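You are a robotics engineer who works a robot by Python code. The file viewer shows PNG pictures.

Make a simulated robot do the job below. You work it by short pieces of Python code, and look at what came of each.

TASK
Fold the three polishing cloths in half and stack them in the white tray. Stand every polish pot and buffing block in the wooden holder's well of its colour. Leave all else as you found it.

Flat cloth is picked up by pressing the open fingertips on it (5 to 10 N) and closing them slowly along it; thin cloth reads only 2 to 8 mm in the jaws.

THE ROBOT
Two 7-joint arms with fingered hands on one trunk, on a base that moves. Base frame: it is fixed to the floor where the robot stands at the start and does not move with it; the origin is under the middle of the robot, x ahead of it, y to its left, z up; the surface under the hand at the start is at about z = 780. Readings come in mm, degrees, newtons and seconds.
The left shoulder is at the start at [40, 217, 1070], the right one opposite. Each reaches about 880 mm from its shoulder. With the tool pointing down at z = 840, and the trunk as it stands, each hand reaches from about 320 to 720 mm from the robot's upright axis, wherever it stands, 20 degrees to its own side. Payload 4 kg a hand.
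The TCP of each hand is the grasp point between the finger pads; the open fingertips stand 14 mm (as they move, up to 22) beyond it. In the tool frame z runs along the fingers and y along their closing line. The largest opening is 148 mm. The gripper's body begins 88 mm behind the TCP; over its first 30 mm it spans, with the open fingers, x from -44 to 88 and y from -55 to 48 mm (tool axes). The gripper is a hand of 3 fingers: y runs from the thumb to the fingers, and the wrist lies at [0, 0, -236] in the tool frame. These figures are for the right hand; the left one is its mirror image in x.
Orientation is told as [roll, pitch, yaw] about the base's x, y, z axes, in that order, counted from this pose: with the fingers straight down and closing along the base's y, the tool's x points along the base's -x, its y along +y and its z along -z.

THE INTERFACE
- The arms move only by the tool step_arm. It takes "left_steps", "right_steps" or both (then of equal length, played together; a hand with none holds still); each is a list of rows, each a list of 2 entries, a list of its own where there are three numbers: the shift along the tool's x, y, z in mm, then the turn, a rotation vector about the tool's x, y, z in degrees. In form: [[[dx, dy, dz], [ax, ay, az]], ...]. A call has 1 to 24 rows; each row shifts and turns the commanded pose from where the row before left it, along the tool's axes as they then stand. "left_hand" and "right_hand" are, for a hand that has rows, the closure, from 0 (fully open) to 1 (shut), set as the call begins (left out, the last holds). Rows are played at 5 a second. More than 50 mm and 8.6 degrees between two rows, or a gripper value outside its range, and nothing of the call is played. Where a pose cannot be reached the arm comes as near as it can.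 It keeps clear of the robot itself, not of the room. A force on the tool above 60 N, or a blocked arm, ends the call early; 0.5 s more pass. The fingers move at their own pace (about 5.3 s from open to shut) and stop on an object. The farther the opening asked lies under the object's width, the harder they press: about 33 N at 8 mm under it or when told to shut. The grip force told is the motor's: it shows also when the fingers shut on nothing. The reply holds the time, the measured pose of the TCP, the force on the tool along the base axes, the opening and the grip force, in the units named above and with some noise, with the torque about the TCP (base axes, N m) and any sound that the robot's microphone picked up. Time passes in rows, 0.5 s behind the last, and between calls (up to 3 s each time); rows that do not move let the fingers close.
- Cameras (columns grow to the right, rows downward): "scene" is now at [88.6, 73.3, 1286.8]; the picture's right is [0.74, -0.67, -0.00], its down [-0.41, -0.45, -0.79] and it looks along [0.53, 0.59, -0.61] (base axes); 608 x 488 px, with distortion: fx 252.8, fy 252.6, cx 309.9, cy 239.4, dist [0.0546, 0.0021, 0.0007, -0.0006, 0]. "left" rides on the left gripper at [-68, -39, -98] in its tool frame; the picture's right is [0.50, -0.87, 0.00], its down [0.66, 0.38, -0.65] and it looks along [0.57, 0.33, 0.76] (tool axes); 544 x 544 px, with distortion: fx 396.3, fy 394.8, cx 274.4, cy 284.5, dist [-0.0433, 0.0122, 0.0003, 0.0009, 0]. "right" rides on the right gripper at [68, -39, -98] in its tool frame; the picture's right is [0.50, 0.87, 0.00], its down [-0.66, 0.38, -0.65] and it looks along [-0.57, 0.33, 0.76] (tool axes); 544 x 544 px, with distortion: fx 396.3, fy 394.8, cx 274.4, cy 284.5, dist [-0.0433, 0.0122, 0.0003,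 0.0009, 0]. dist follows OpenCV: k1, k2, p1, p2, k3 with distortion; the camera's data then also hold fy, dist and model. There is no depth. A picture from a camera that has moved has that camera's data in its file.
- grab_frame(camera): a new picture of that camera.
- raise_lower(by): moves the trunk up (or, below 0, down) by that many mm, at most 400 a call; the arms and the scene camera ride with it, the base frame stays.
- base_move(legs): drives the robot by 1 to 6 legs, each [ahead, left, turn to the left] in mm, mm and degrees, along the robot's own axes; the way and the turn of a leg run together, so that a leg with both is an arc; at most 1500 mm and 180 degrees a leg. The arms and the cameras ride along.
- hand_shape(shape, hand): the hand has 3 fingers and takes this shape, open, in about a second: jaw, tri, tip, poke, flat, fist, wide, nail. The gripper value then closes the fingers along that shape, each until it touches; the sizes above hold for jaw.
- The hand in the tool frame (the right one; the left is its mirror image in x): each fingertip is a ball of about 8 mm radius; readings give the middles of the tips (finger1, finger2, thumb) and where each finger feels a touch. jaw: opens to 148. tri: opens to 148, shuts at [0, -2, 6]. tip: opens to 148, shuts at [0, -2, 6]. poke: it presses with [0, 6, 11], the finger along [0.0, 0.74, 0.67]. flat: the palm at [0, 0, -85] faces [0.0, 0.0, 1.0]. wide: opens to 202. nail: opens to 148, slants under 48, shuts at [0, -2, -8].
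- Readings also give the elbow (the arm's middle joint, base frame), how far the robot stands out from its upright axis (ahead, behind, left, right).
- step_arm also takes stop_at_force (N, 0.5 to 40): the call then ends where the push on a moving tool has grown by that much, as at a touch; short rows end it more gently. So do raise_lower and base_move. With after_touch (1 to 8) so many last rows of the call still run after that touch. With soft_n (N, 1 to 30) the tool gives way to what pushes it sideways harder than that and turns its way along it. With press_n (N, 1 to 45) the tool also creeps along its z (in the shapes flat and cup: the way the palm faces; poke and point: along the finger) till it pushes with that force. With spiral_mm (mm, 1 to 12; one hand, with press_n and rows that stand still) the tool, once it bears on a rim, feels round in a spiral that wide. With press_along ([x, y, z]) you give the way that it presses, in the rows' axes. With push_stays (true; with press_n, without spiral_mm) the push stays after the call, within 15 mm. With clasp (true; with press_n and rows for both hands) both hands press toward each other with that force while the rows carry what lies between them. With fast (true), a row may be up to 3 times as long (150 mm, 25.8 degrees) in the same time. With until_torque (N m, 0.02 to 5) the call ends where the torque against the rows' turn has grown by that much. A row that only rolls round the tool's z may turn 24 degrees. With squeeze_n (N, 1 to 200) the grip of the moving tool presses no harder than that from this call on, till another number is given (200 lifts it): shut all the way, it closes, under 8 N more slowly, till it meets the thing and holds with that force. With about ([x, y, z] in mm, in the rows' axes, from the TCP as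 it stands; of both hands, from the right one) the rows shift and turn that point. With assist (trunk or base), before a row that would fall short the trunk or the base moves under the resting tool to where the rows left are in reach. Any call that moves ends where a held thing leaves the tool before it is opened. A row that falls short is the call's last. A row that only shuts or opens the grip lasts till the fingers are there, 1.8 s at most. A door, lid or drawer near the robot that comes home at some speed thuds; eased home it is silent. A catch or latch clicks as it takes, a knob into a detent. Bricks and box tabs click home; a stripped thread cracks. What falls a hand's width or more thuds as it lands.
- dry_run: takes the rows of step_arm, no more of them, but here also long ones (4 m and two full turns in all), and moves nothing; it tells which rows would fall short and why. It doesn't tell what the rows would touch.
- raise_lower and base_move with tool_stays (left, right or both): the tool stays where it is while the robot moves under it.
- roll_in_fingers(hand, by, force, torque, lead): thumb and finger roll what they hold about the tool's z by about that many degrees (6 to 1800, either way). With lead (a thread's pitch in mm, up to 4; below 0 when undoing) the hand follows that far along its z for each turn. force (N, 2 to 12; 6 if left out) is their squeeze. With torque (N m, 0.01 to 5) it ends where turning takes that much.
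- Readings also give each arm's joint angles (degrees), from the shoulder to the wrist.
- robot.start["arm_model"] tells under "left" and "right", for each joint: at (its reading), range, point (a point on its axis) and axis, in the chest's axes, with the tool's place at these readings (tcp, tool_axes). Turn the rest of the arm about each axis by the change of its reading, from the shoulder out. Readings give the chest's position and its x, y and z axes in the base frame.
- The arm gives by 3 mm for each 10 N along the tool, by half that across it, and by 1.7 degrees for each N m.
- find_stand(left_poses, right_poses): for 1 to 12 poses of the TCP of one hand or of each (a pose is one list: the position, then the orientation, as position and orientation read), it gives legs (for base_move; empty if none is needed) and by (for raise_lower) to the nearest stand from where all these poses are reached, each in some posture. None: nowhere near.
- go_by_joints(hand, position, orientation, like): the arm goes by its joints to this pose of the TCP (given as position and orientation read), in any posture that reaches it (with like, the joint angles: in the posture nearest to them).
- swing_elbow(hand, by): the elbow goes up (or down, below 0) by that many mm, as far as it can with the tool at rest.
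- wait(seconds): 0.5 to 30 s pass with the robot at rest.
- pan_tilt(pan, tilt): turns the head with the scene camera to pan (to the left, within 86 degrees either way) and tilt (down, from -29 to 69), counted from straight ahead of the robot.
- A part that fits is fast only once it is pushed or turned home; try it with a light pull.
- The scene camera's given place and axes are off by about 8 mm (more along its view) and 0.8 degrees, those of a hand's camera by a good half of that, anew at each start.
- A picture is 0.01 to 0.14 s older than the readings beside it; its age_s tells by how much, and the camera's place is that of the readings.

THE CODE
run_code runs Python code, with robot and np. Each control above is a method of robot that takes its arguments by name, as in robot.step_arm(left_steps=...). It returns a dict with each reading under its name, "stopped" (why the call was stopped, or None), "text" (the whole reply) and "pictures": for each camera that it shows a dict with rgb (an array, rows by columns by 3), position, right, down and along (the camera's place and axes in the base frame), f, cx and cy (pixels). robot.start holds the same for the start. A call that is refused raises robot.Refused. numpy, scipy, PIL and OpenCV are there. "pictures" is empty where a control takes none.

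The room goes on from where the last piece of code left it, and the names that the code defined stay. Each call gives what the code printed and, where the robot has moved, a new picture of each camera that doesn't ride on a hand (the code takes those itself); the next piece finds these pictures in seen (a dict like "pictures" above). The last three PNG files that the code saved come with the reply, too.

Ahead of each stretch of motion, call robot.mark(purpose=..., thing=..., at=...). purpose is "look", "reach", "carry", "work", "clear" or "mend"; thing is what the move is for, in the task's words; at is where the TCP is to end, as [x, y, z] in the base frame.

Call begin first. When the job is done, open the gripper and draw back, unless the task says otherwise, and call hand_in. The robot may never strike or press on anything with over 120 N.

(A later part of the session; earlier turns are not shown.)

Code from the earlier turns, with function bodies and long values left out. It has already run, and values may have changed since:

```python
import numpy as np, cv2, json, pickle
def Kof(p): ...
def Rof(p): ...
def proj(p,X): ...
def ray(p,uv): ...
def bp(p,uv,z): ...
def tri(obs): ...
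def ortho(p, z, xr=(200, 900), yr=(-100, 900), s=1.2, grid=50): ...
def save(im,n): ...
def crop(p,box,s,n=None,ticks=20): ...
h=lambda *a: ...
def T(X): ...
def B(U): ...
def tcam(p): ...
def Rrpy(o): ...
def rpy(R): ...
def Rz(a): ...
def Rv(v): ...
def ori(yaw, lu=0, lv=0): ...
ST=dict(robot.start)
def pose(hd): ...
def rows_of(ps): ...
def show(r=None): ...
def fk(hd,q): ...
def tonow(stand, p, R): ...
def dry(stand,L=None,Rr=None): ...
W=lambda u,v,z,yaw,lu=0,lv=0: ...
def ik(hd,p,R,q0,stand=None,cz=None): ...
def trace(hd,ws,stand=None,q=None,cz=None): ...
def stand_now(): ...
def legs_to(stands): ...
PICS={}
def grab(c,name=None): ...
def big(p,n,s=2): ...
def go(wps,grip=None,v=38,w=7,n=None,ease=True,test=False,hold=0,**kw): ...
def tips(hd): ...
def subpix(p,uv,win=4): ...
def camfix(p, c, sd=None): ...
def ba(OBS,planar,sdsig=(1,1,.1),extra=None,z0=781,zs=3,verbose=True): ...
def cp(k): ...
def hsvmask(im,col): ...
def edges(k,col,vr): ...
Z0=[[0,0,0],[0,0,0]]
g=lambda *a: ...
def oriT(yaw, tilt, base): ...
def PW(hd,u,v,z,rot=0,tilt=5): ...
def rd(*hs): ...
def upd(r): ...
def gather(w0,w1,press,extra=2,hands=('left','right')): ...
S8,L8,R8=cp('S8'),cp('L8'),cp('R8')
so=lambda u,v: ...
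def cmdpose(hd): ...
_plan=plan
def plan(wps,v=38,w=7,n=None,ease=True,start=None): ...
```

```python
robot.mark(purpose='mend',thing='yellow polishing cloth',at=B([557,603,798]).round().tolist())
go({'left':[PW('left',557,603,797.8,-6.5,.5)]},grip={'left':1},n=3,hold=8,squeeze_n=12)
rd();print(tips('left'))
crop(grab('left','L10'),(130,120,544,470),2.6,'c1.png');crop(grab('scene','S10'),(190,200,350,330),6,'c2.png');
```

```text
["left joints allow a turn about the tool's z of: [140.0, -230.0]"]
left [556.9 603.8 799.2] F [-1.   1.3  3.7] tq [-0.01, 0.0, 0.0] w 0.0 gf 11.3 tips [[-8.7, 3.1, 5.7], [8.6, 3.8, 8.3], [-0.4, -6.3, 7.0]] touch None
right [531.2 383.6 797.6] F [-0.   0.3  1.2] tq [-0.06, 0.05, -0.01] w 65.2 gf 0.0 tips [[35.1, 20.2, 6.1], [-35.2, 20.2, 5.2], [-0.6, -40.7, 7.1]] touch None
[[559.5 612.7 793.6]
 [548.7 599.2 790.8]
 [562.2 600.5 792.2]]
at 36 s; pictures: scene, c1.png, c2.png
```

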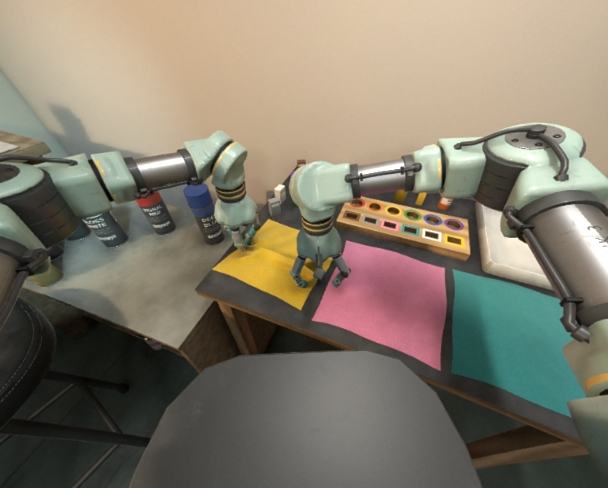

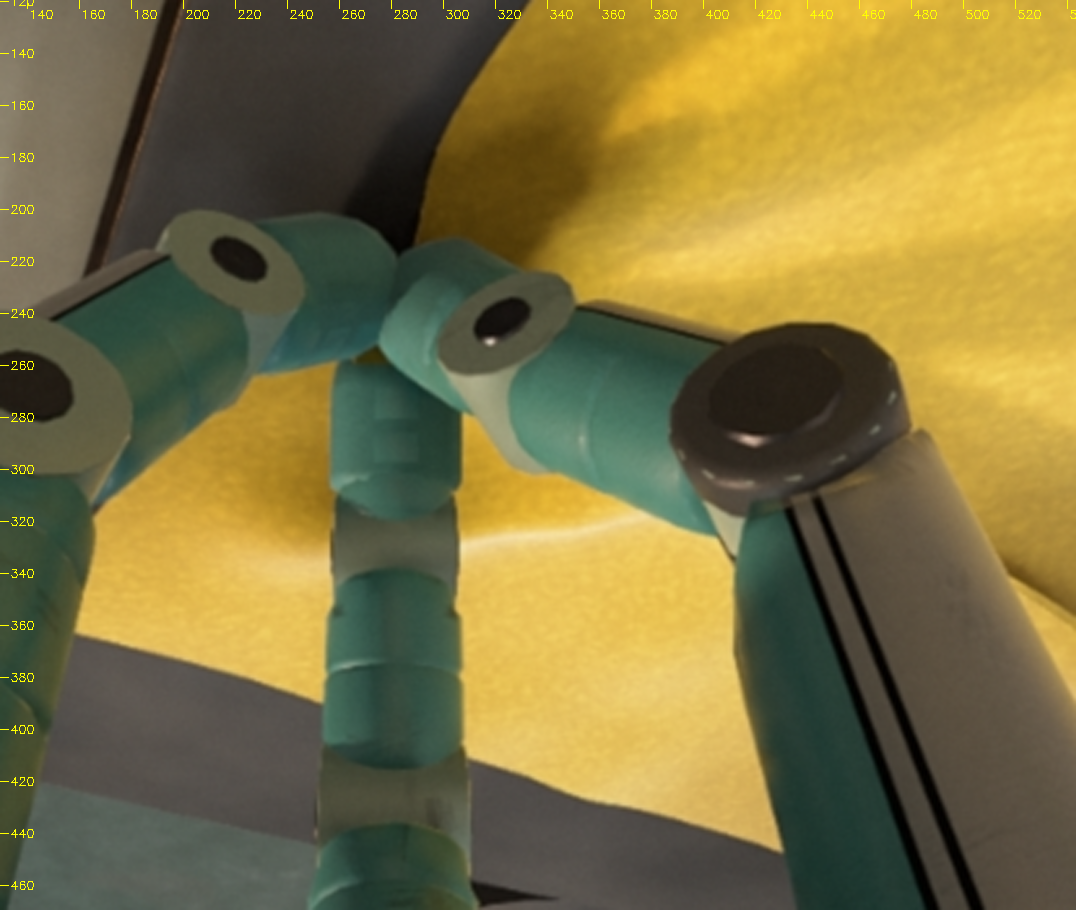

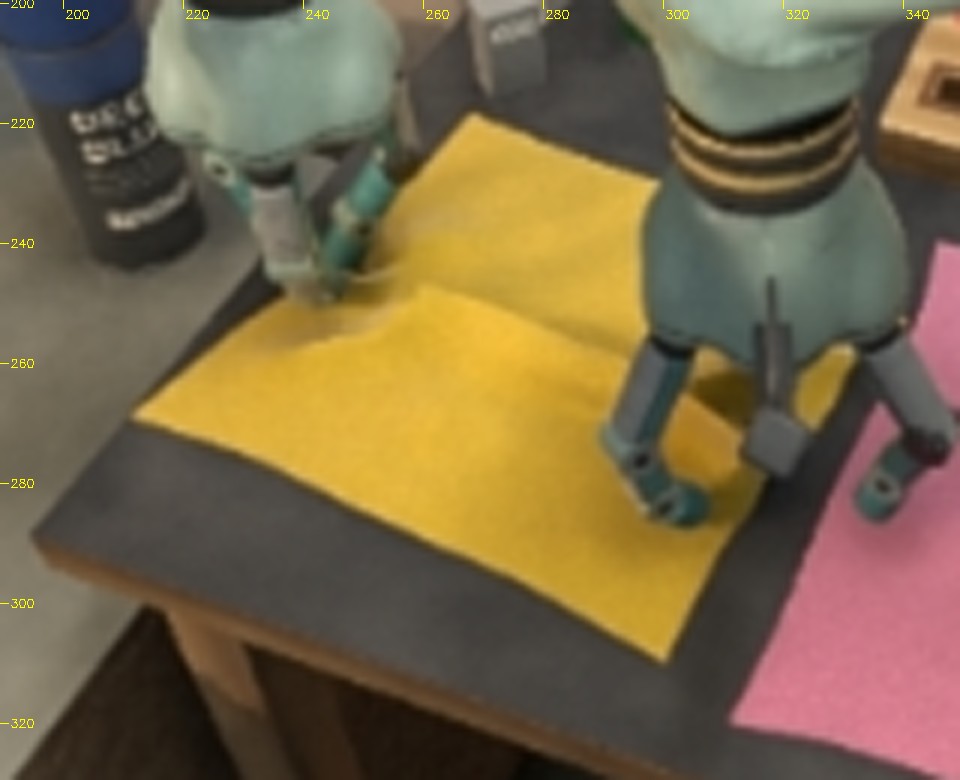

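```python
robot.mark(purpose='mend',thing='yellow polishing cloth',at=B([557,603,828]).round().tolist())
go({'left':[PW('left',557,603,828,-6.5,.5)]},v=8)
rd();print(tips('left'))
crop(grab('left','L11'),(130,120,544,470),2.6,'c1.png');crop(grab('scene','S11'),(190,200,350,330),6,'c2.png');
```

```text
["left joints allow a turn about the tool's z of: [130.0, -230.0]"]
left [557.  603.  827.8] F [-0.2 -0.5 -0.4] tq [0.08, -0.04, 0.0] w 0.0 gf 12.2 tips [[-7.5, 2.4, 5.9], [8.7, 5.4, 7.6], [-0.4, -6.3, 7.0]] touch None
right [531.4 383.6 797.6] F [0.1 0.7 1.1] tq [-0.06, 0.03, -0.01] w 65.5 gf 0.0 tips [[35.1, 20.2, 6.1], [-35.2, 20.2, 5.2], [-0.6, -40.7, 7.1]] touch None
[[559.5 610.5 821.9]
 [547.4 599.3 820.2]
 [562.2 599.6 820.8]]
at 37 s; pictures: scene, c1.png, c2.png
```

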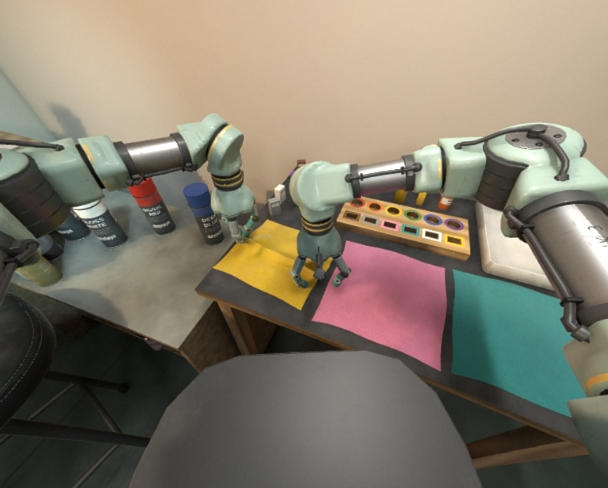

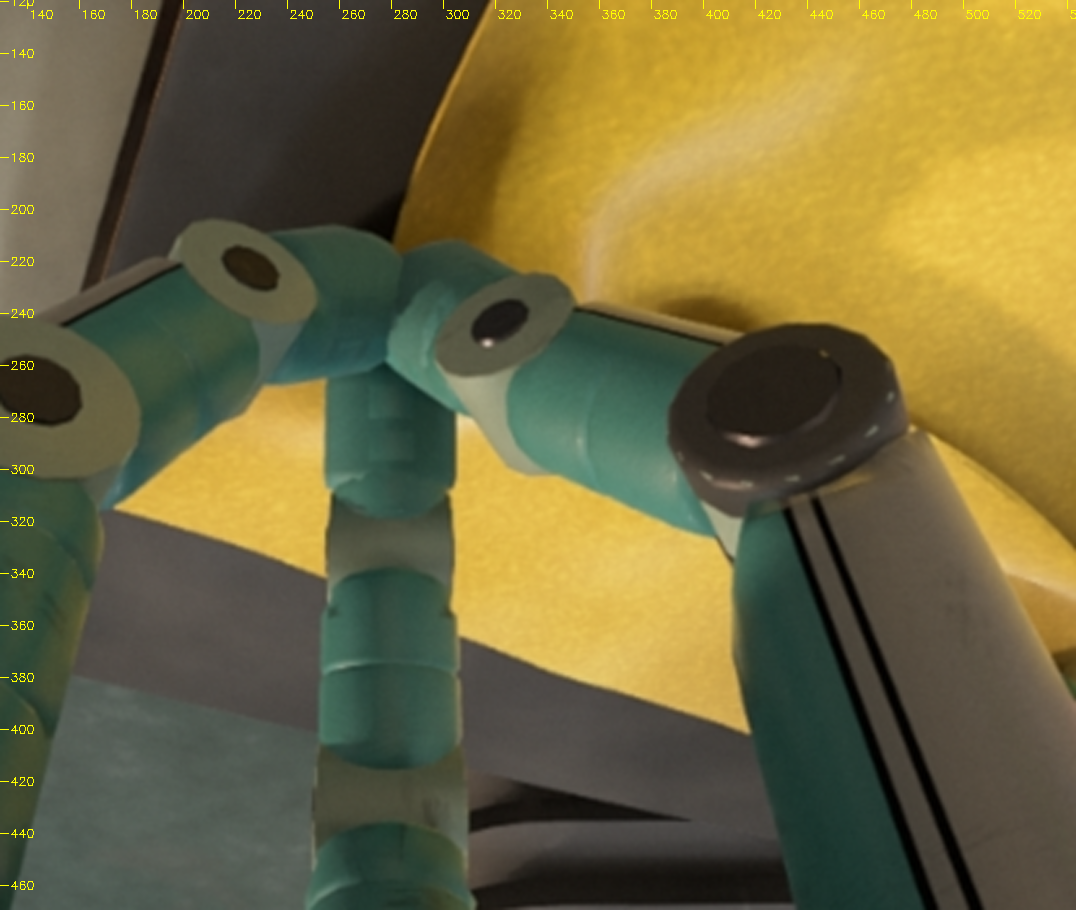

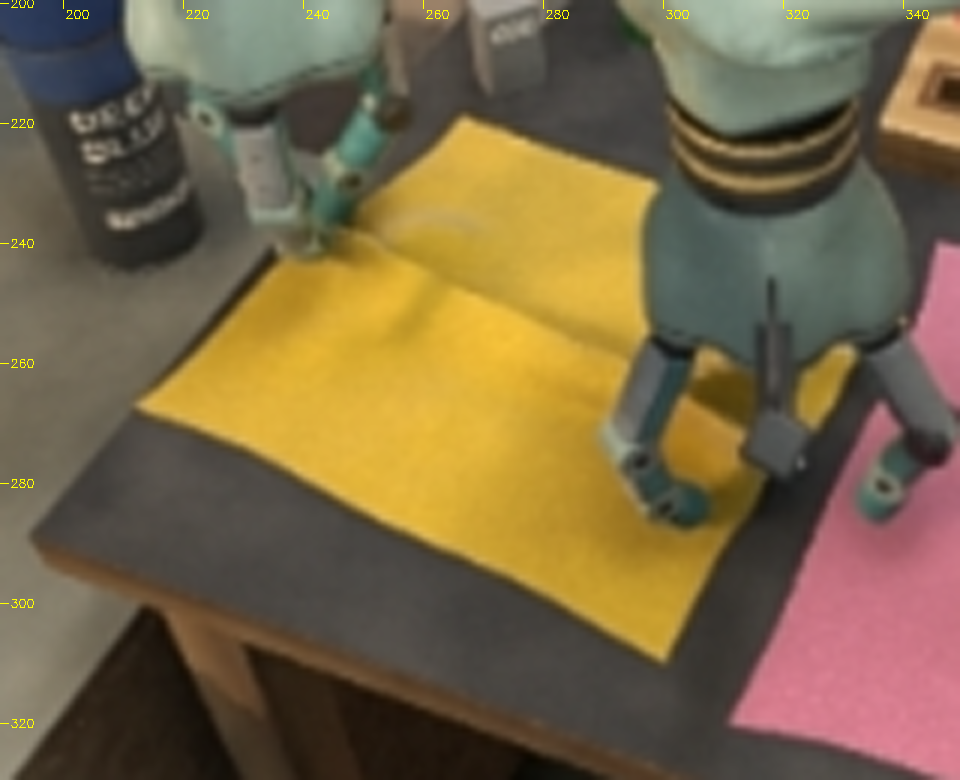

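```python
robot.mark(purpose='mend',thing='yellow polishing cloth',at=B([562,379,798]).round().tolist())
upd(robot.step_arm(right_steps=[Z0]*2+[[[-3.2,0,0],[0,0,0]]]*10+[Z0],press_n=5,squeeze_n=12));rd('right');print(ST['stopped'],tips('right'))
crop(grab('right','R12'),(130,120,544,470),2.6,'c1.png');grab('scene','S12');save(ortho(tcam(cp('S12')),780.4,(390,760),(300,700),s=2.5),'o1.png')
```

```text
right [561.8 379.4 796.9] F [-3.1  0.7  4.7] tq [0.13, 0.02, 0.09] w 64.7 gf 0.0 tips [[32.8, 19.6, 5.5], [-34.1, 19.8, 5.8], [-0.6, -40.7, 7.1]] touch None
None [[532.3 403.3 790. ]
 [598.4 393.3 789.5]
 [556.2 338.7 792.9]]
at 40 s; pictures: scene, c1.png, o1.png
```

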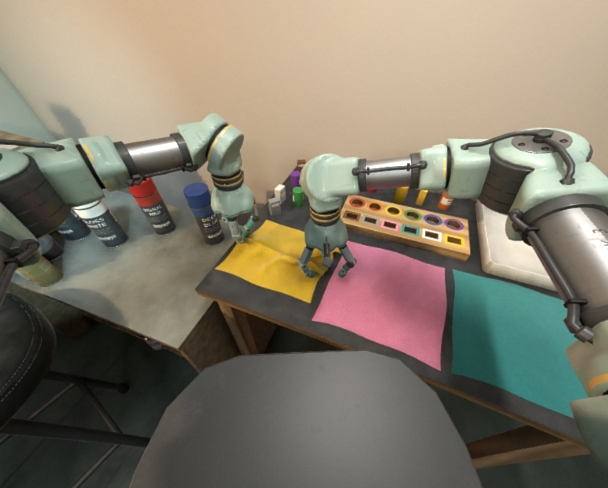

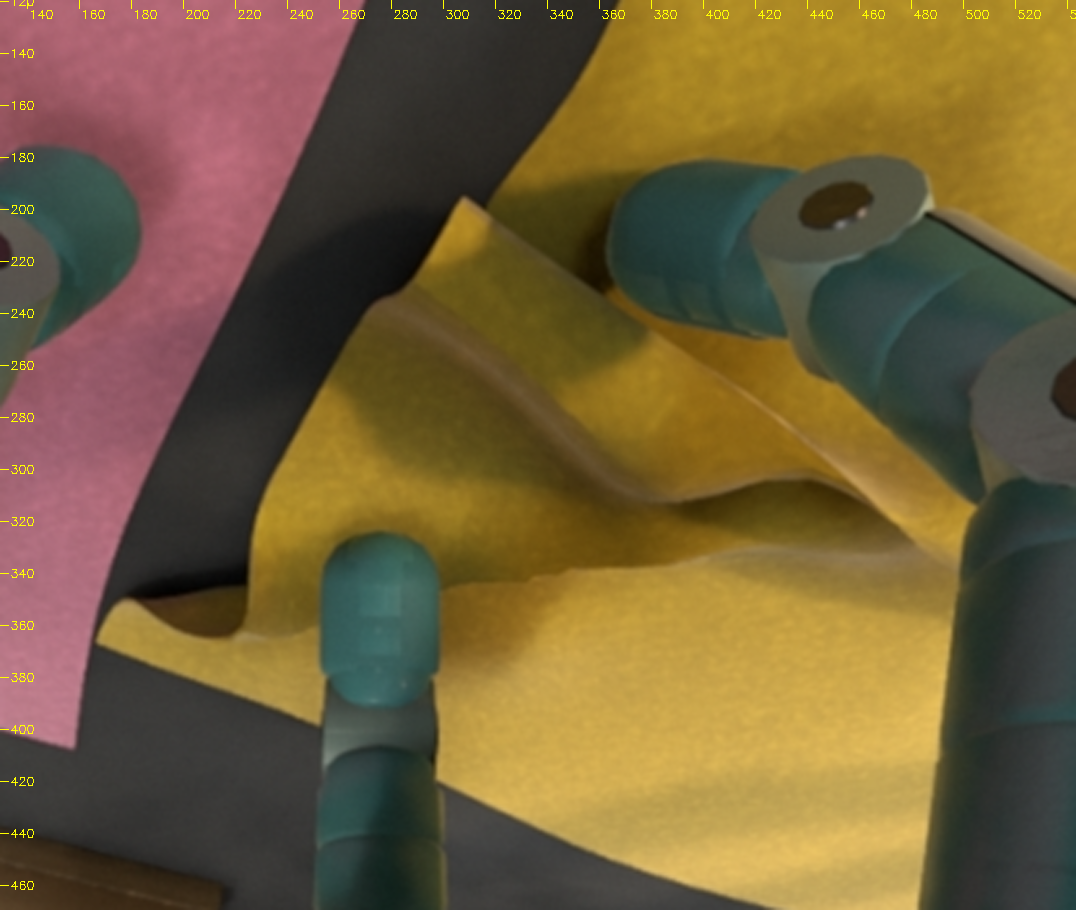

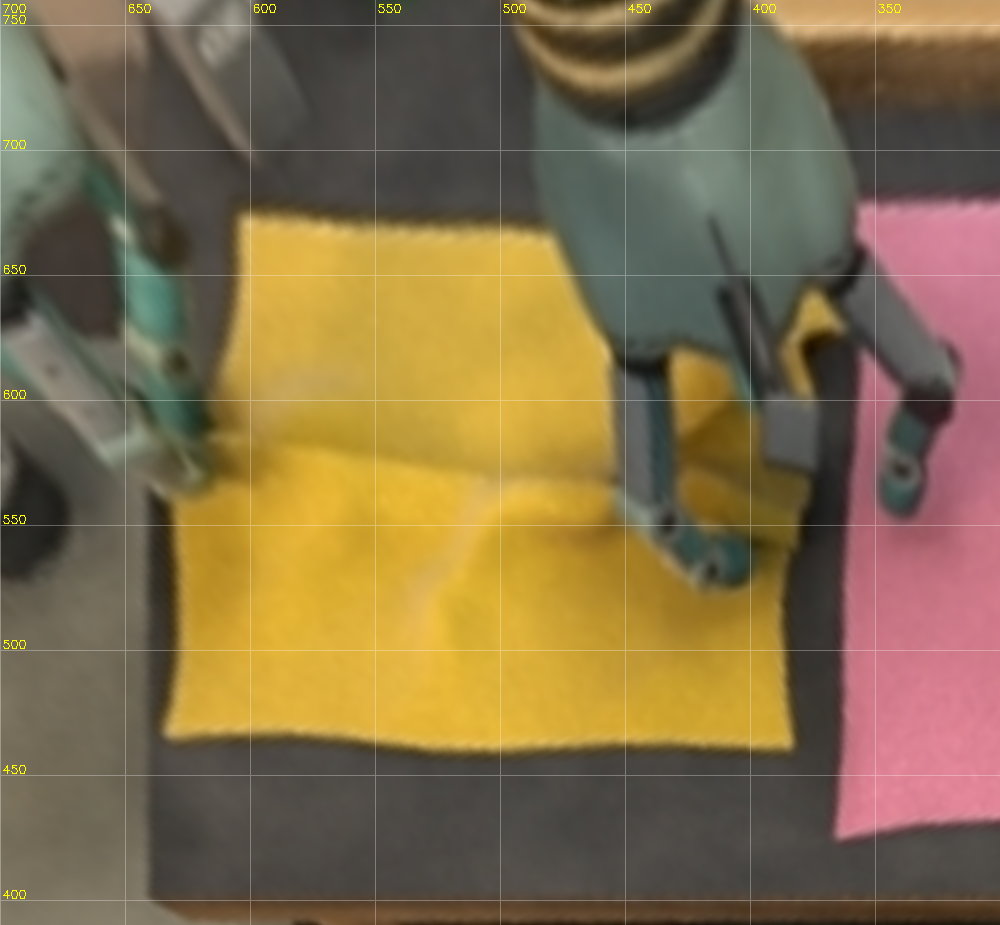

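```python
R12,S12=cp('R12'),cp('S12')
pts=[(362,125),(345,160),(318,197),(308,196),(290,228),(275,237),(255,270),(232,310),(224,345),(215,365),(175,350),(167,367),(252,398)]
for z in (781,791,801,811): print(z,T(bp(R12,pts,z))[:,:2].round().astype(int).tolist())
big(grab('left','L12'),'left.png');big(PICS['R12'],'right.png');crop(PICS['S12'],(285,235,355,305),14,'c1.png',10);
```

```text
781 [[513, 386], [524, 386], [538, 384], [539, 381], [552, 380], [557, 377], [573, 375], [596, 374], [617, 377], [631, 377], [629, 358], [643, 357], [647, 400]]
791 [[511, 383], [521, 384], [534, 382], [534, 379], [546, 378], [551, 375], [566, 374], [586, 372], [606, 375], [619, 375], [617, 358], [629, 357], [634, 397]]
801 [[509, 381], [518, 381], [529, 380], [530, 377], [541, 376], [545, 374], [559, 372], [577, 371], [595, 373], [607, 373], [605, 358], [616, 357], [620, 393]]
811 [[507, 379], [515, 379], [525, 377], [526, 375], [535, 374], [539, 372], [551, 371], [568, 370], [583, 372], [594, 372], [593, 358], [603, 357], [606, 389]]
at 40 s; pictures: left.png, right.png, c1.png
```

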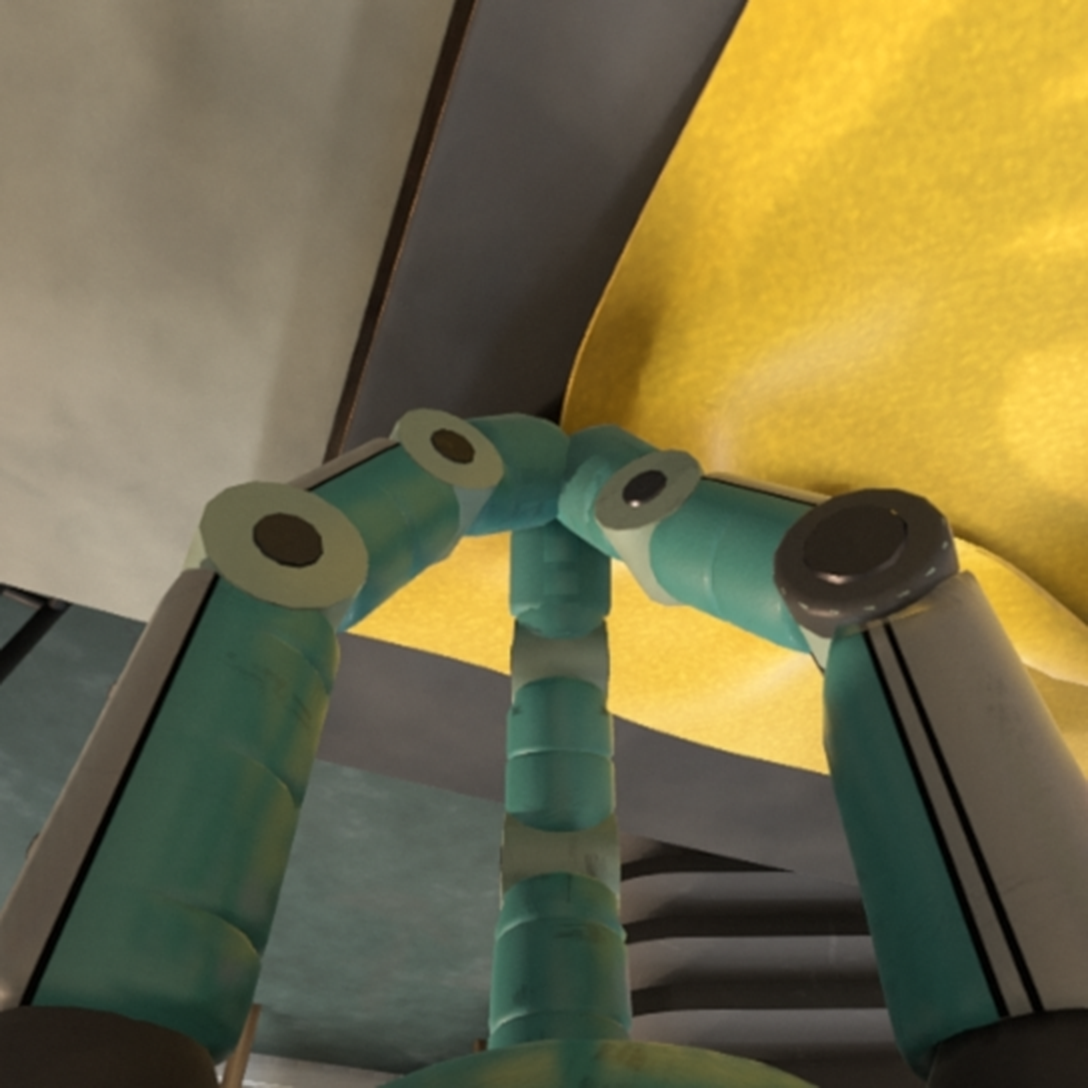

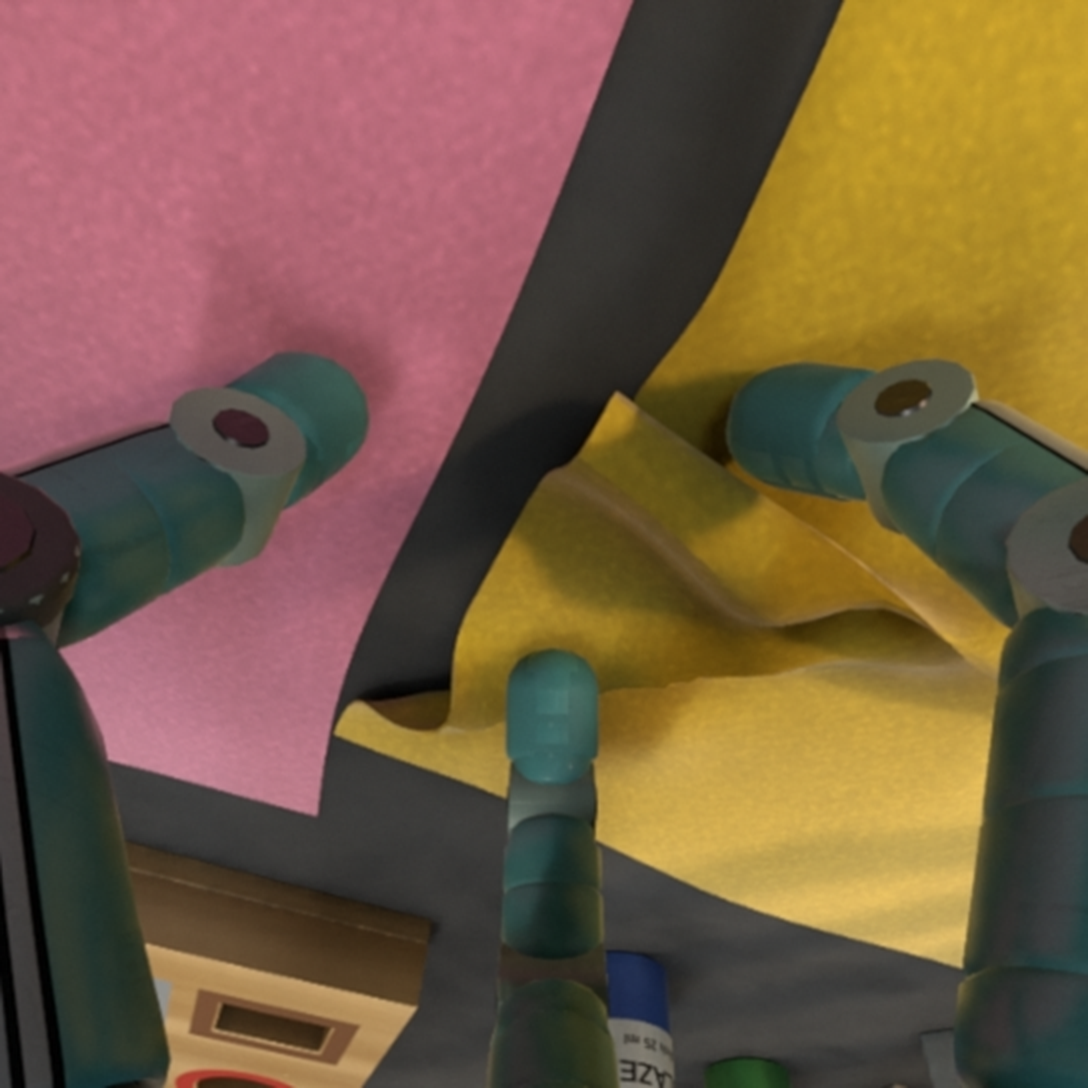

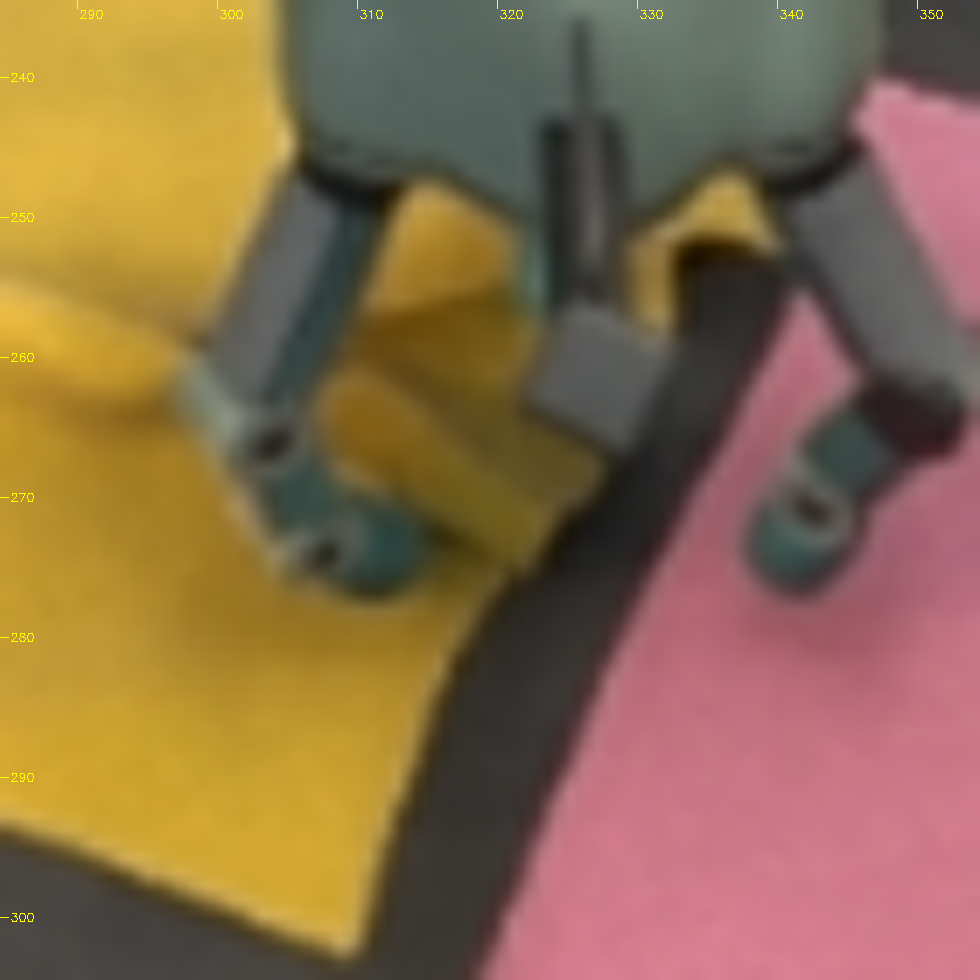

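```python
robot.mark(purpose='mend',thing='yellow polishing cloth',at=B([564,396,798]).round().tolist())
gather(65,34,4.5,extra=1,hands=('right',));rd('right');print(ST['stopped'],tips('right'))
crop(grab('right','R13'),(130,120,544,470),2.6,'c1.png');
```

```text
right [562.9 386.6 796.4] F [-3.4  0.4  5.1] tq [0.03, -0.09, 0.06] w 33.6 gf 0.1 tips [[21.1, 11.8, 6.1], [-20.7, 12.3, 6.1], [0.2, -25.0, 6.1]] touch None
None [[543.7 401.  789.5]
 [585.1 395.1 789.3]
 [558.8 361.5 792.3]]
at 43 s; pictures: scene, c1.png
```

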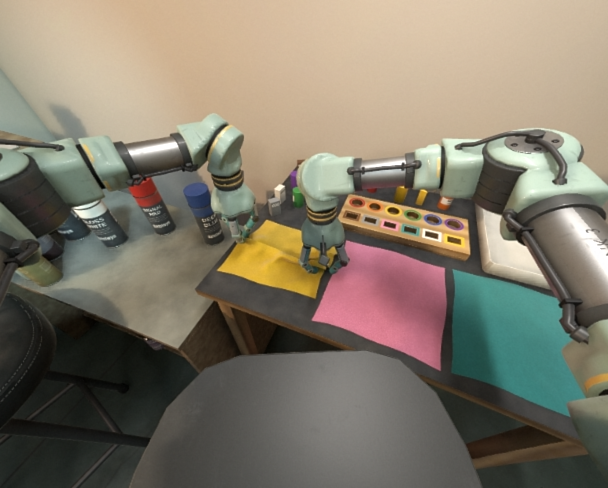

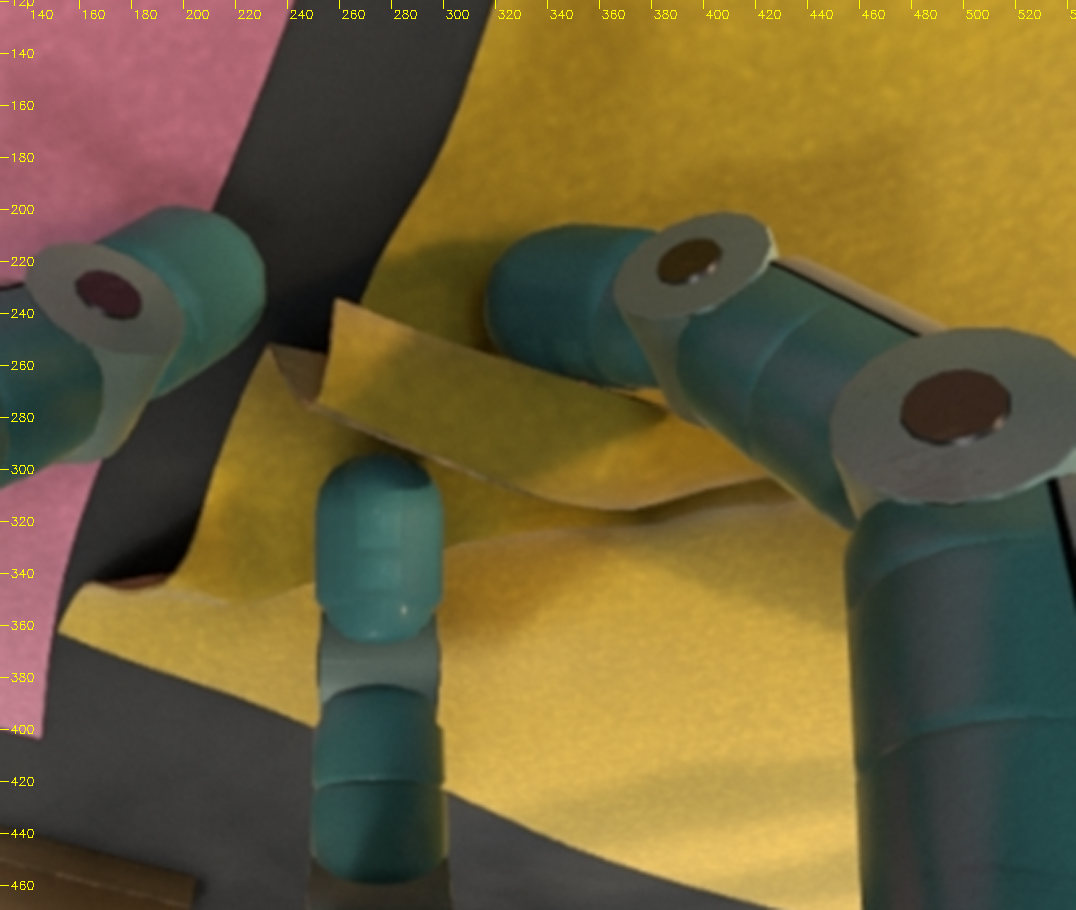

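```python
robot.mark(purpose='work',thing='yellow polishing cloth',at=B([564,395,798]).round().tolist())
go({'right':[PW('right',564,394,797,-9.4,1.5)]},grip={'right':1},n=4,hold=8,squeeze_n=12)
rd();print(tips('right'))
crop(grab('right','R14'),(130,120,544,470),2.6,'c1.png');
```

```text
["right joints allow a turn about the tool's z of: [160.0, -250.0]"]
left [557.  602.9 827.8] F [-0.4 -0.6 -0.1] tq [0.09, -0.08, -0.01] w 0.0 gf 11.5 tips [[-7.5, 2.4, 5.9], [8.7, 5.4, 7.6], [-0.4, -6.3, 7.0]] touch None
right [565.5 393.6 797.6] F [-0.3 -0.6  2.9] tq [-0.15, -0.03, 0.02] w 0.0 gf 12.0 tips [[8.2, 5.8, 6.9], [-7.1, 5.2, 6.7], [0.4, -6.4, 8.4]] touch None
[[558.4 400.5 790.5]
 [573.4 397.4 790.8]
 [564.1 387.1 789.4]]
at 45 s; pictures: scene, c1.png
```

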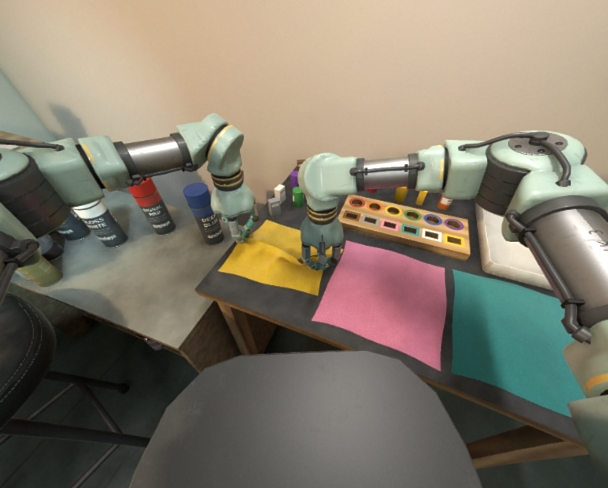

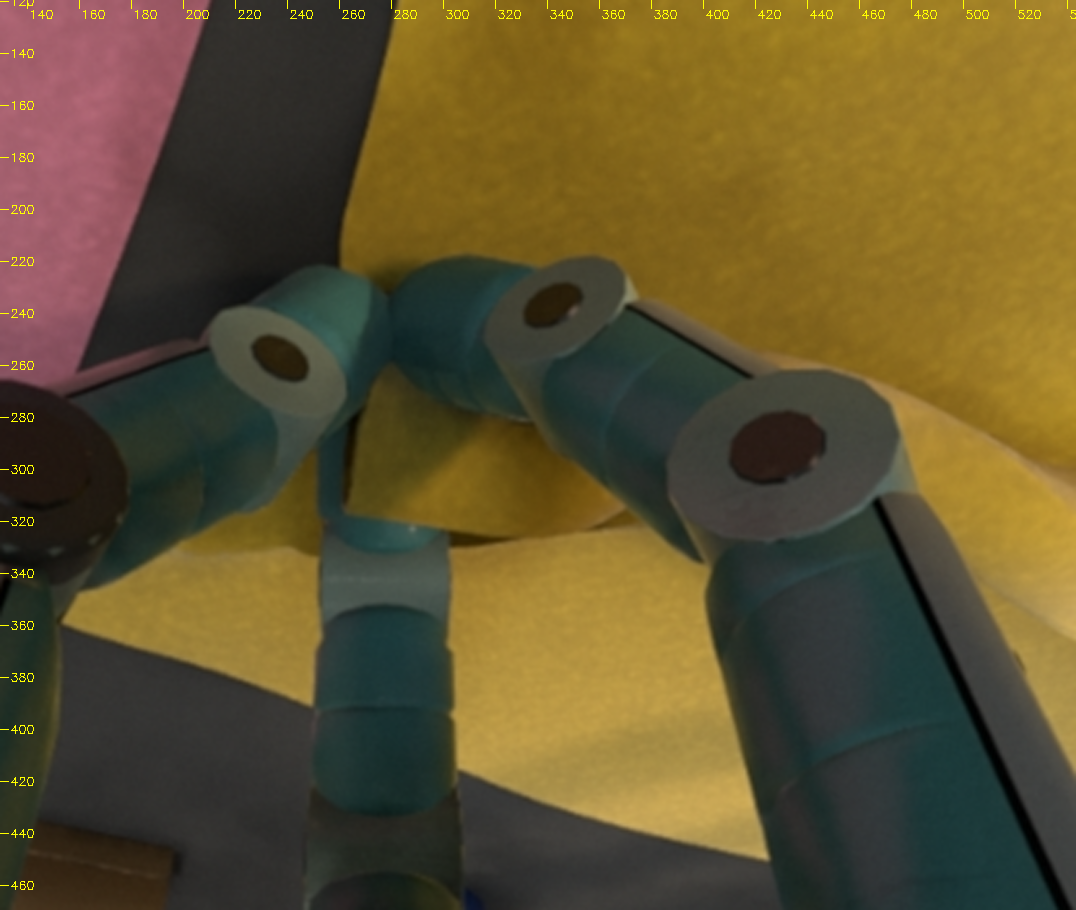

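```python
robot.mark(purpose='work',thing='yellow polishing cloth',at=B([555,396,925]).round().tolist())
go({'left':[PW('left',556,603,865,-5,.5),PW('left',552,604,955,0,0)],'right':[PW('right',562,395,838,-7,1.5),PW('right',552,396,925,0,0)]},v=18)
rd()
big(grab('left','L15'),'left.png',1.5);big(grab('right','R15'),'right.png',1.5);crop(grab('scene','S15'),(170,130,370,310),5,'c1.png');
```

```text
["left joints allow a turn about the tool's z of: [130.0, -240.0]", "right joints allow a turn about the tool's z of: [170.0, -250.0]"]
left [551.2 603.9 955. ] F [-0.2 -0.1  0. ] tq [0.02, -0.04, -0.01] w 0.0 gf 12.1 tips [[-7.9, 0.4, 5.3], [6.0, 7.0, 8.3], [-0.4, -6.3, 7.0]] touch None
right [551.5 395.3 925.1] F [0.3 0.  0.1] tq [0.01, 0.07, -0.04] w 0.0 gf 12.2 tips [[8.2, 5.8, 6.9], [-7.1, 5.2, 6.7], [0.4, -6.4, 8.4]] touch None
at 49 s; pictures: scene, left.png, right.png, c1.png
```

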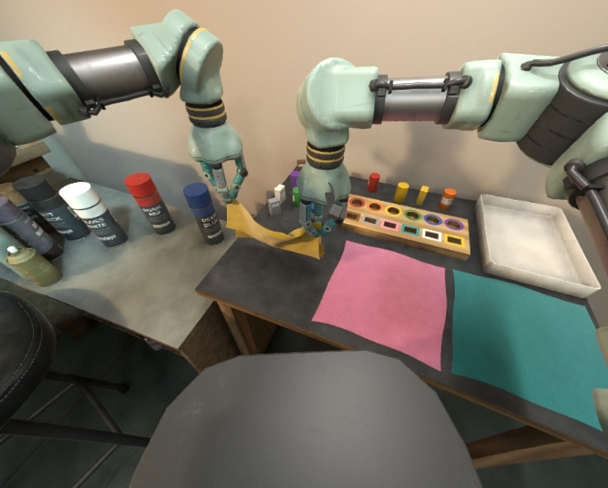

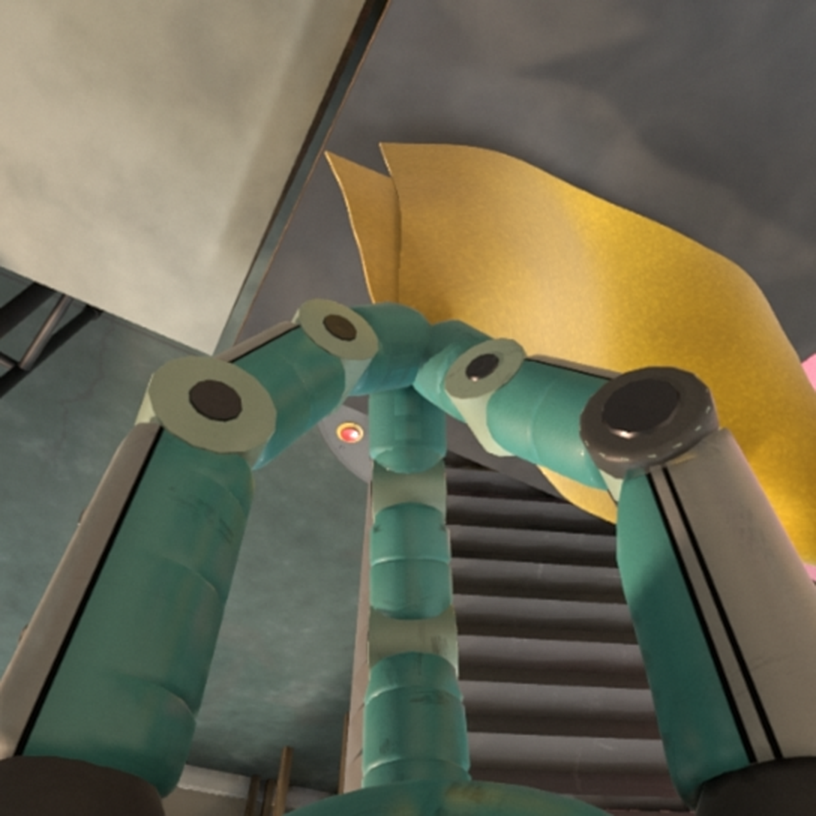

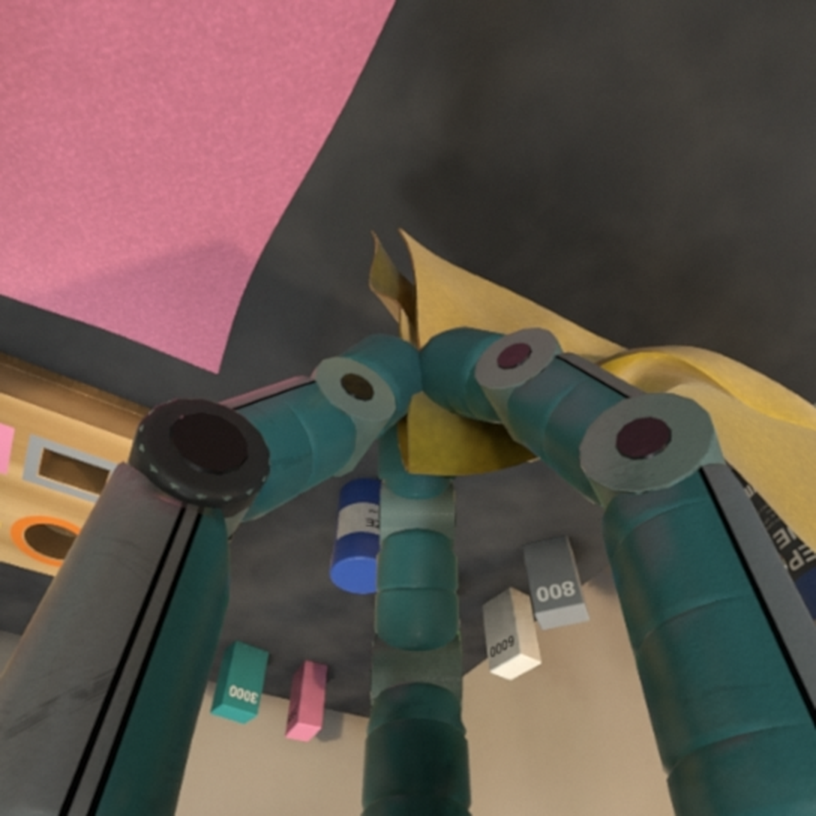

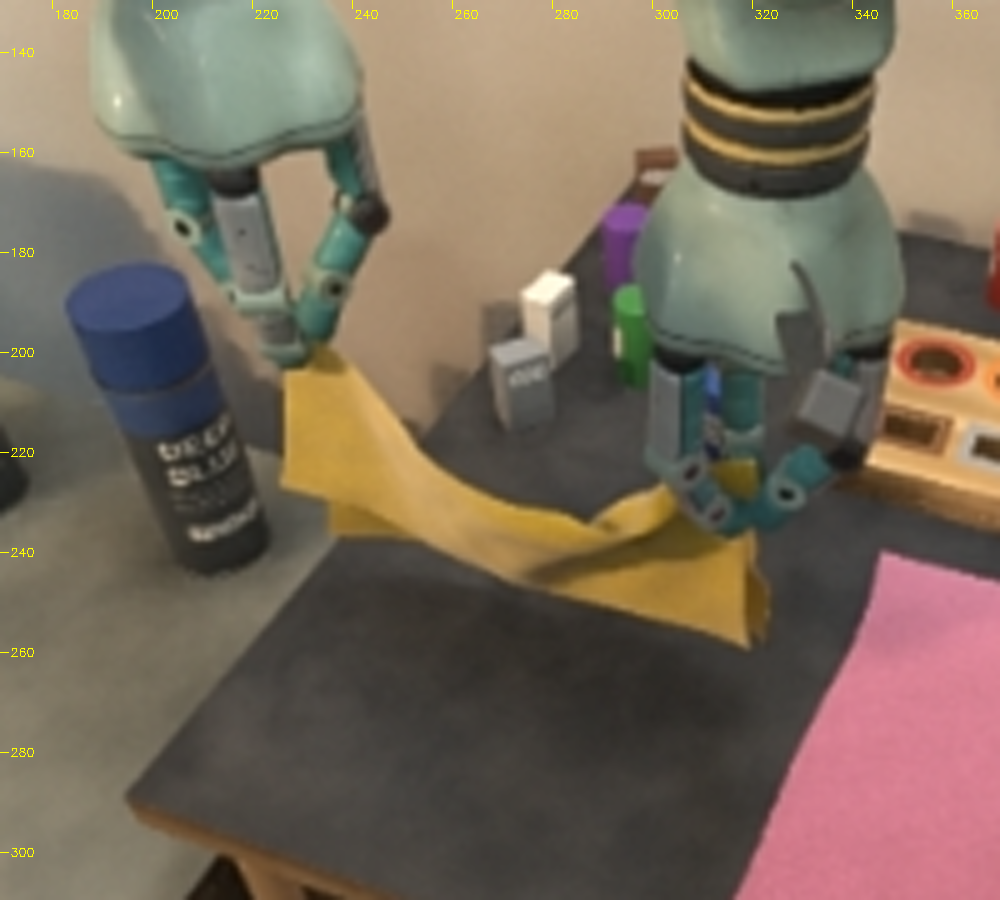

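```python
S15,L15,R15=cp('S15'),cp('L15'),cp('R15')
for n,ob in {'a':[(S15,(225.7,226.5)),(L15,g(326,152))],'b':[(S15,(235,236)),(L15,g(380,143))],'a2':[(S15,(225.7,226.5)),(L15,g(380,143))],'b2':[(S15,(235,236)),(L15,g(326,152))],
  'c':[(S15,(319.3,259)),(R15,g(401,229))],'d':[(S15,(322.8,256.5)),(R15,g(373,232))]}.items():
    X,e=tri(ob);print(n,T(X),e)
print(T(S15['position']),T(R15['position']))
crop(PICS['S15'],(215,185,335,270),9,'c1.png',10);crop(PICS['R15'],(200,120,544,380),3,'c2.png');crop(PICS['L15'],(180,60,544,400),3,'c3.png');
```

```text
a [549.6 640.  845.4] [1.3, 1.3]
b [553.2 622.9 815.1] [1.2, 1.2]
a2 [555.  632.5 845.1] [10.5, 10.5]
b2 [546.9 630.9 817.2] [9.2, 9.2]
c [553.2 393.9 822.7] [0.7, 0.7]
d [554.4 385.2 834. ] [1.6, 1.6]
[ 187.9  283.8 1278.3] [ 482.2  354.9 1021.9]
at 49 s; pictures: c1.png, c2.png, c3.png
```

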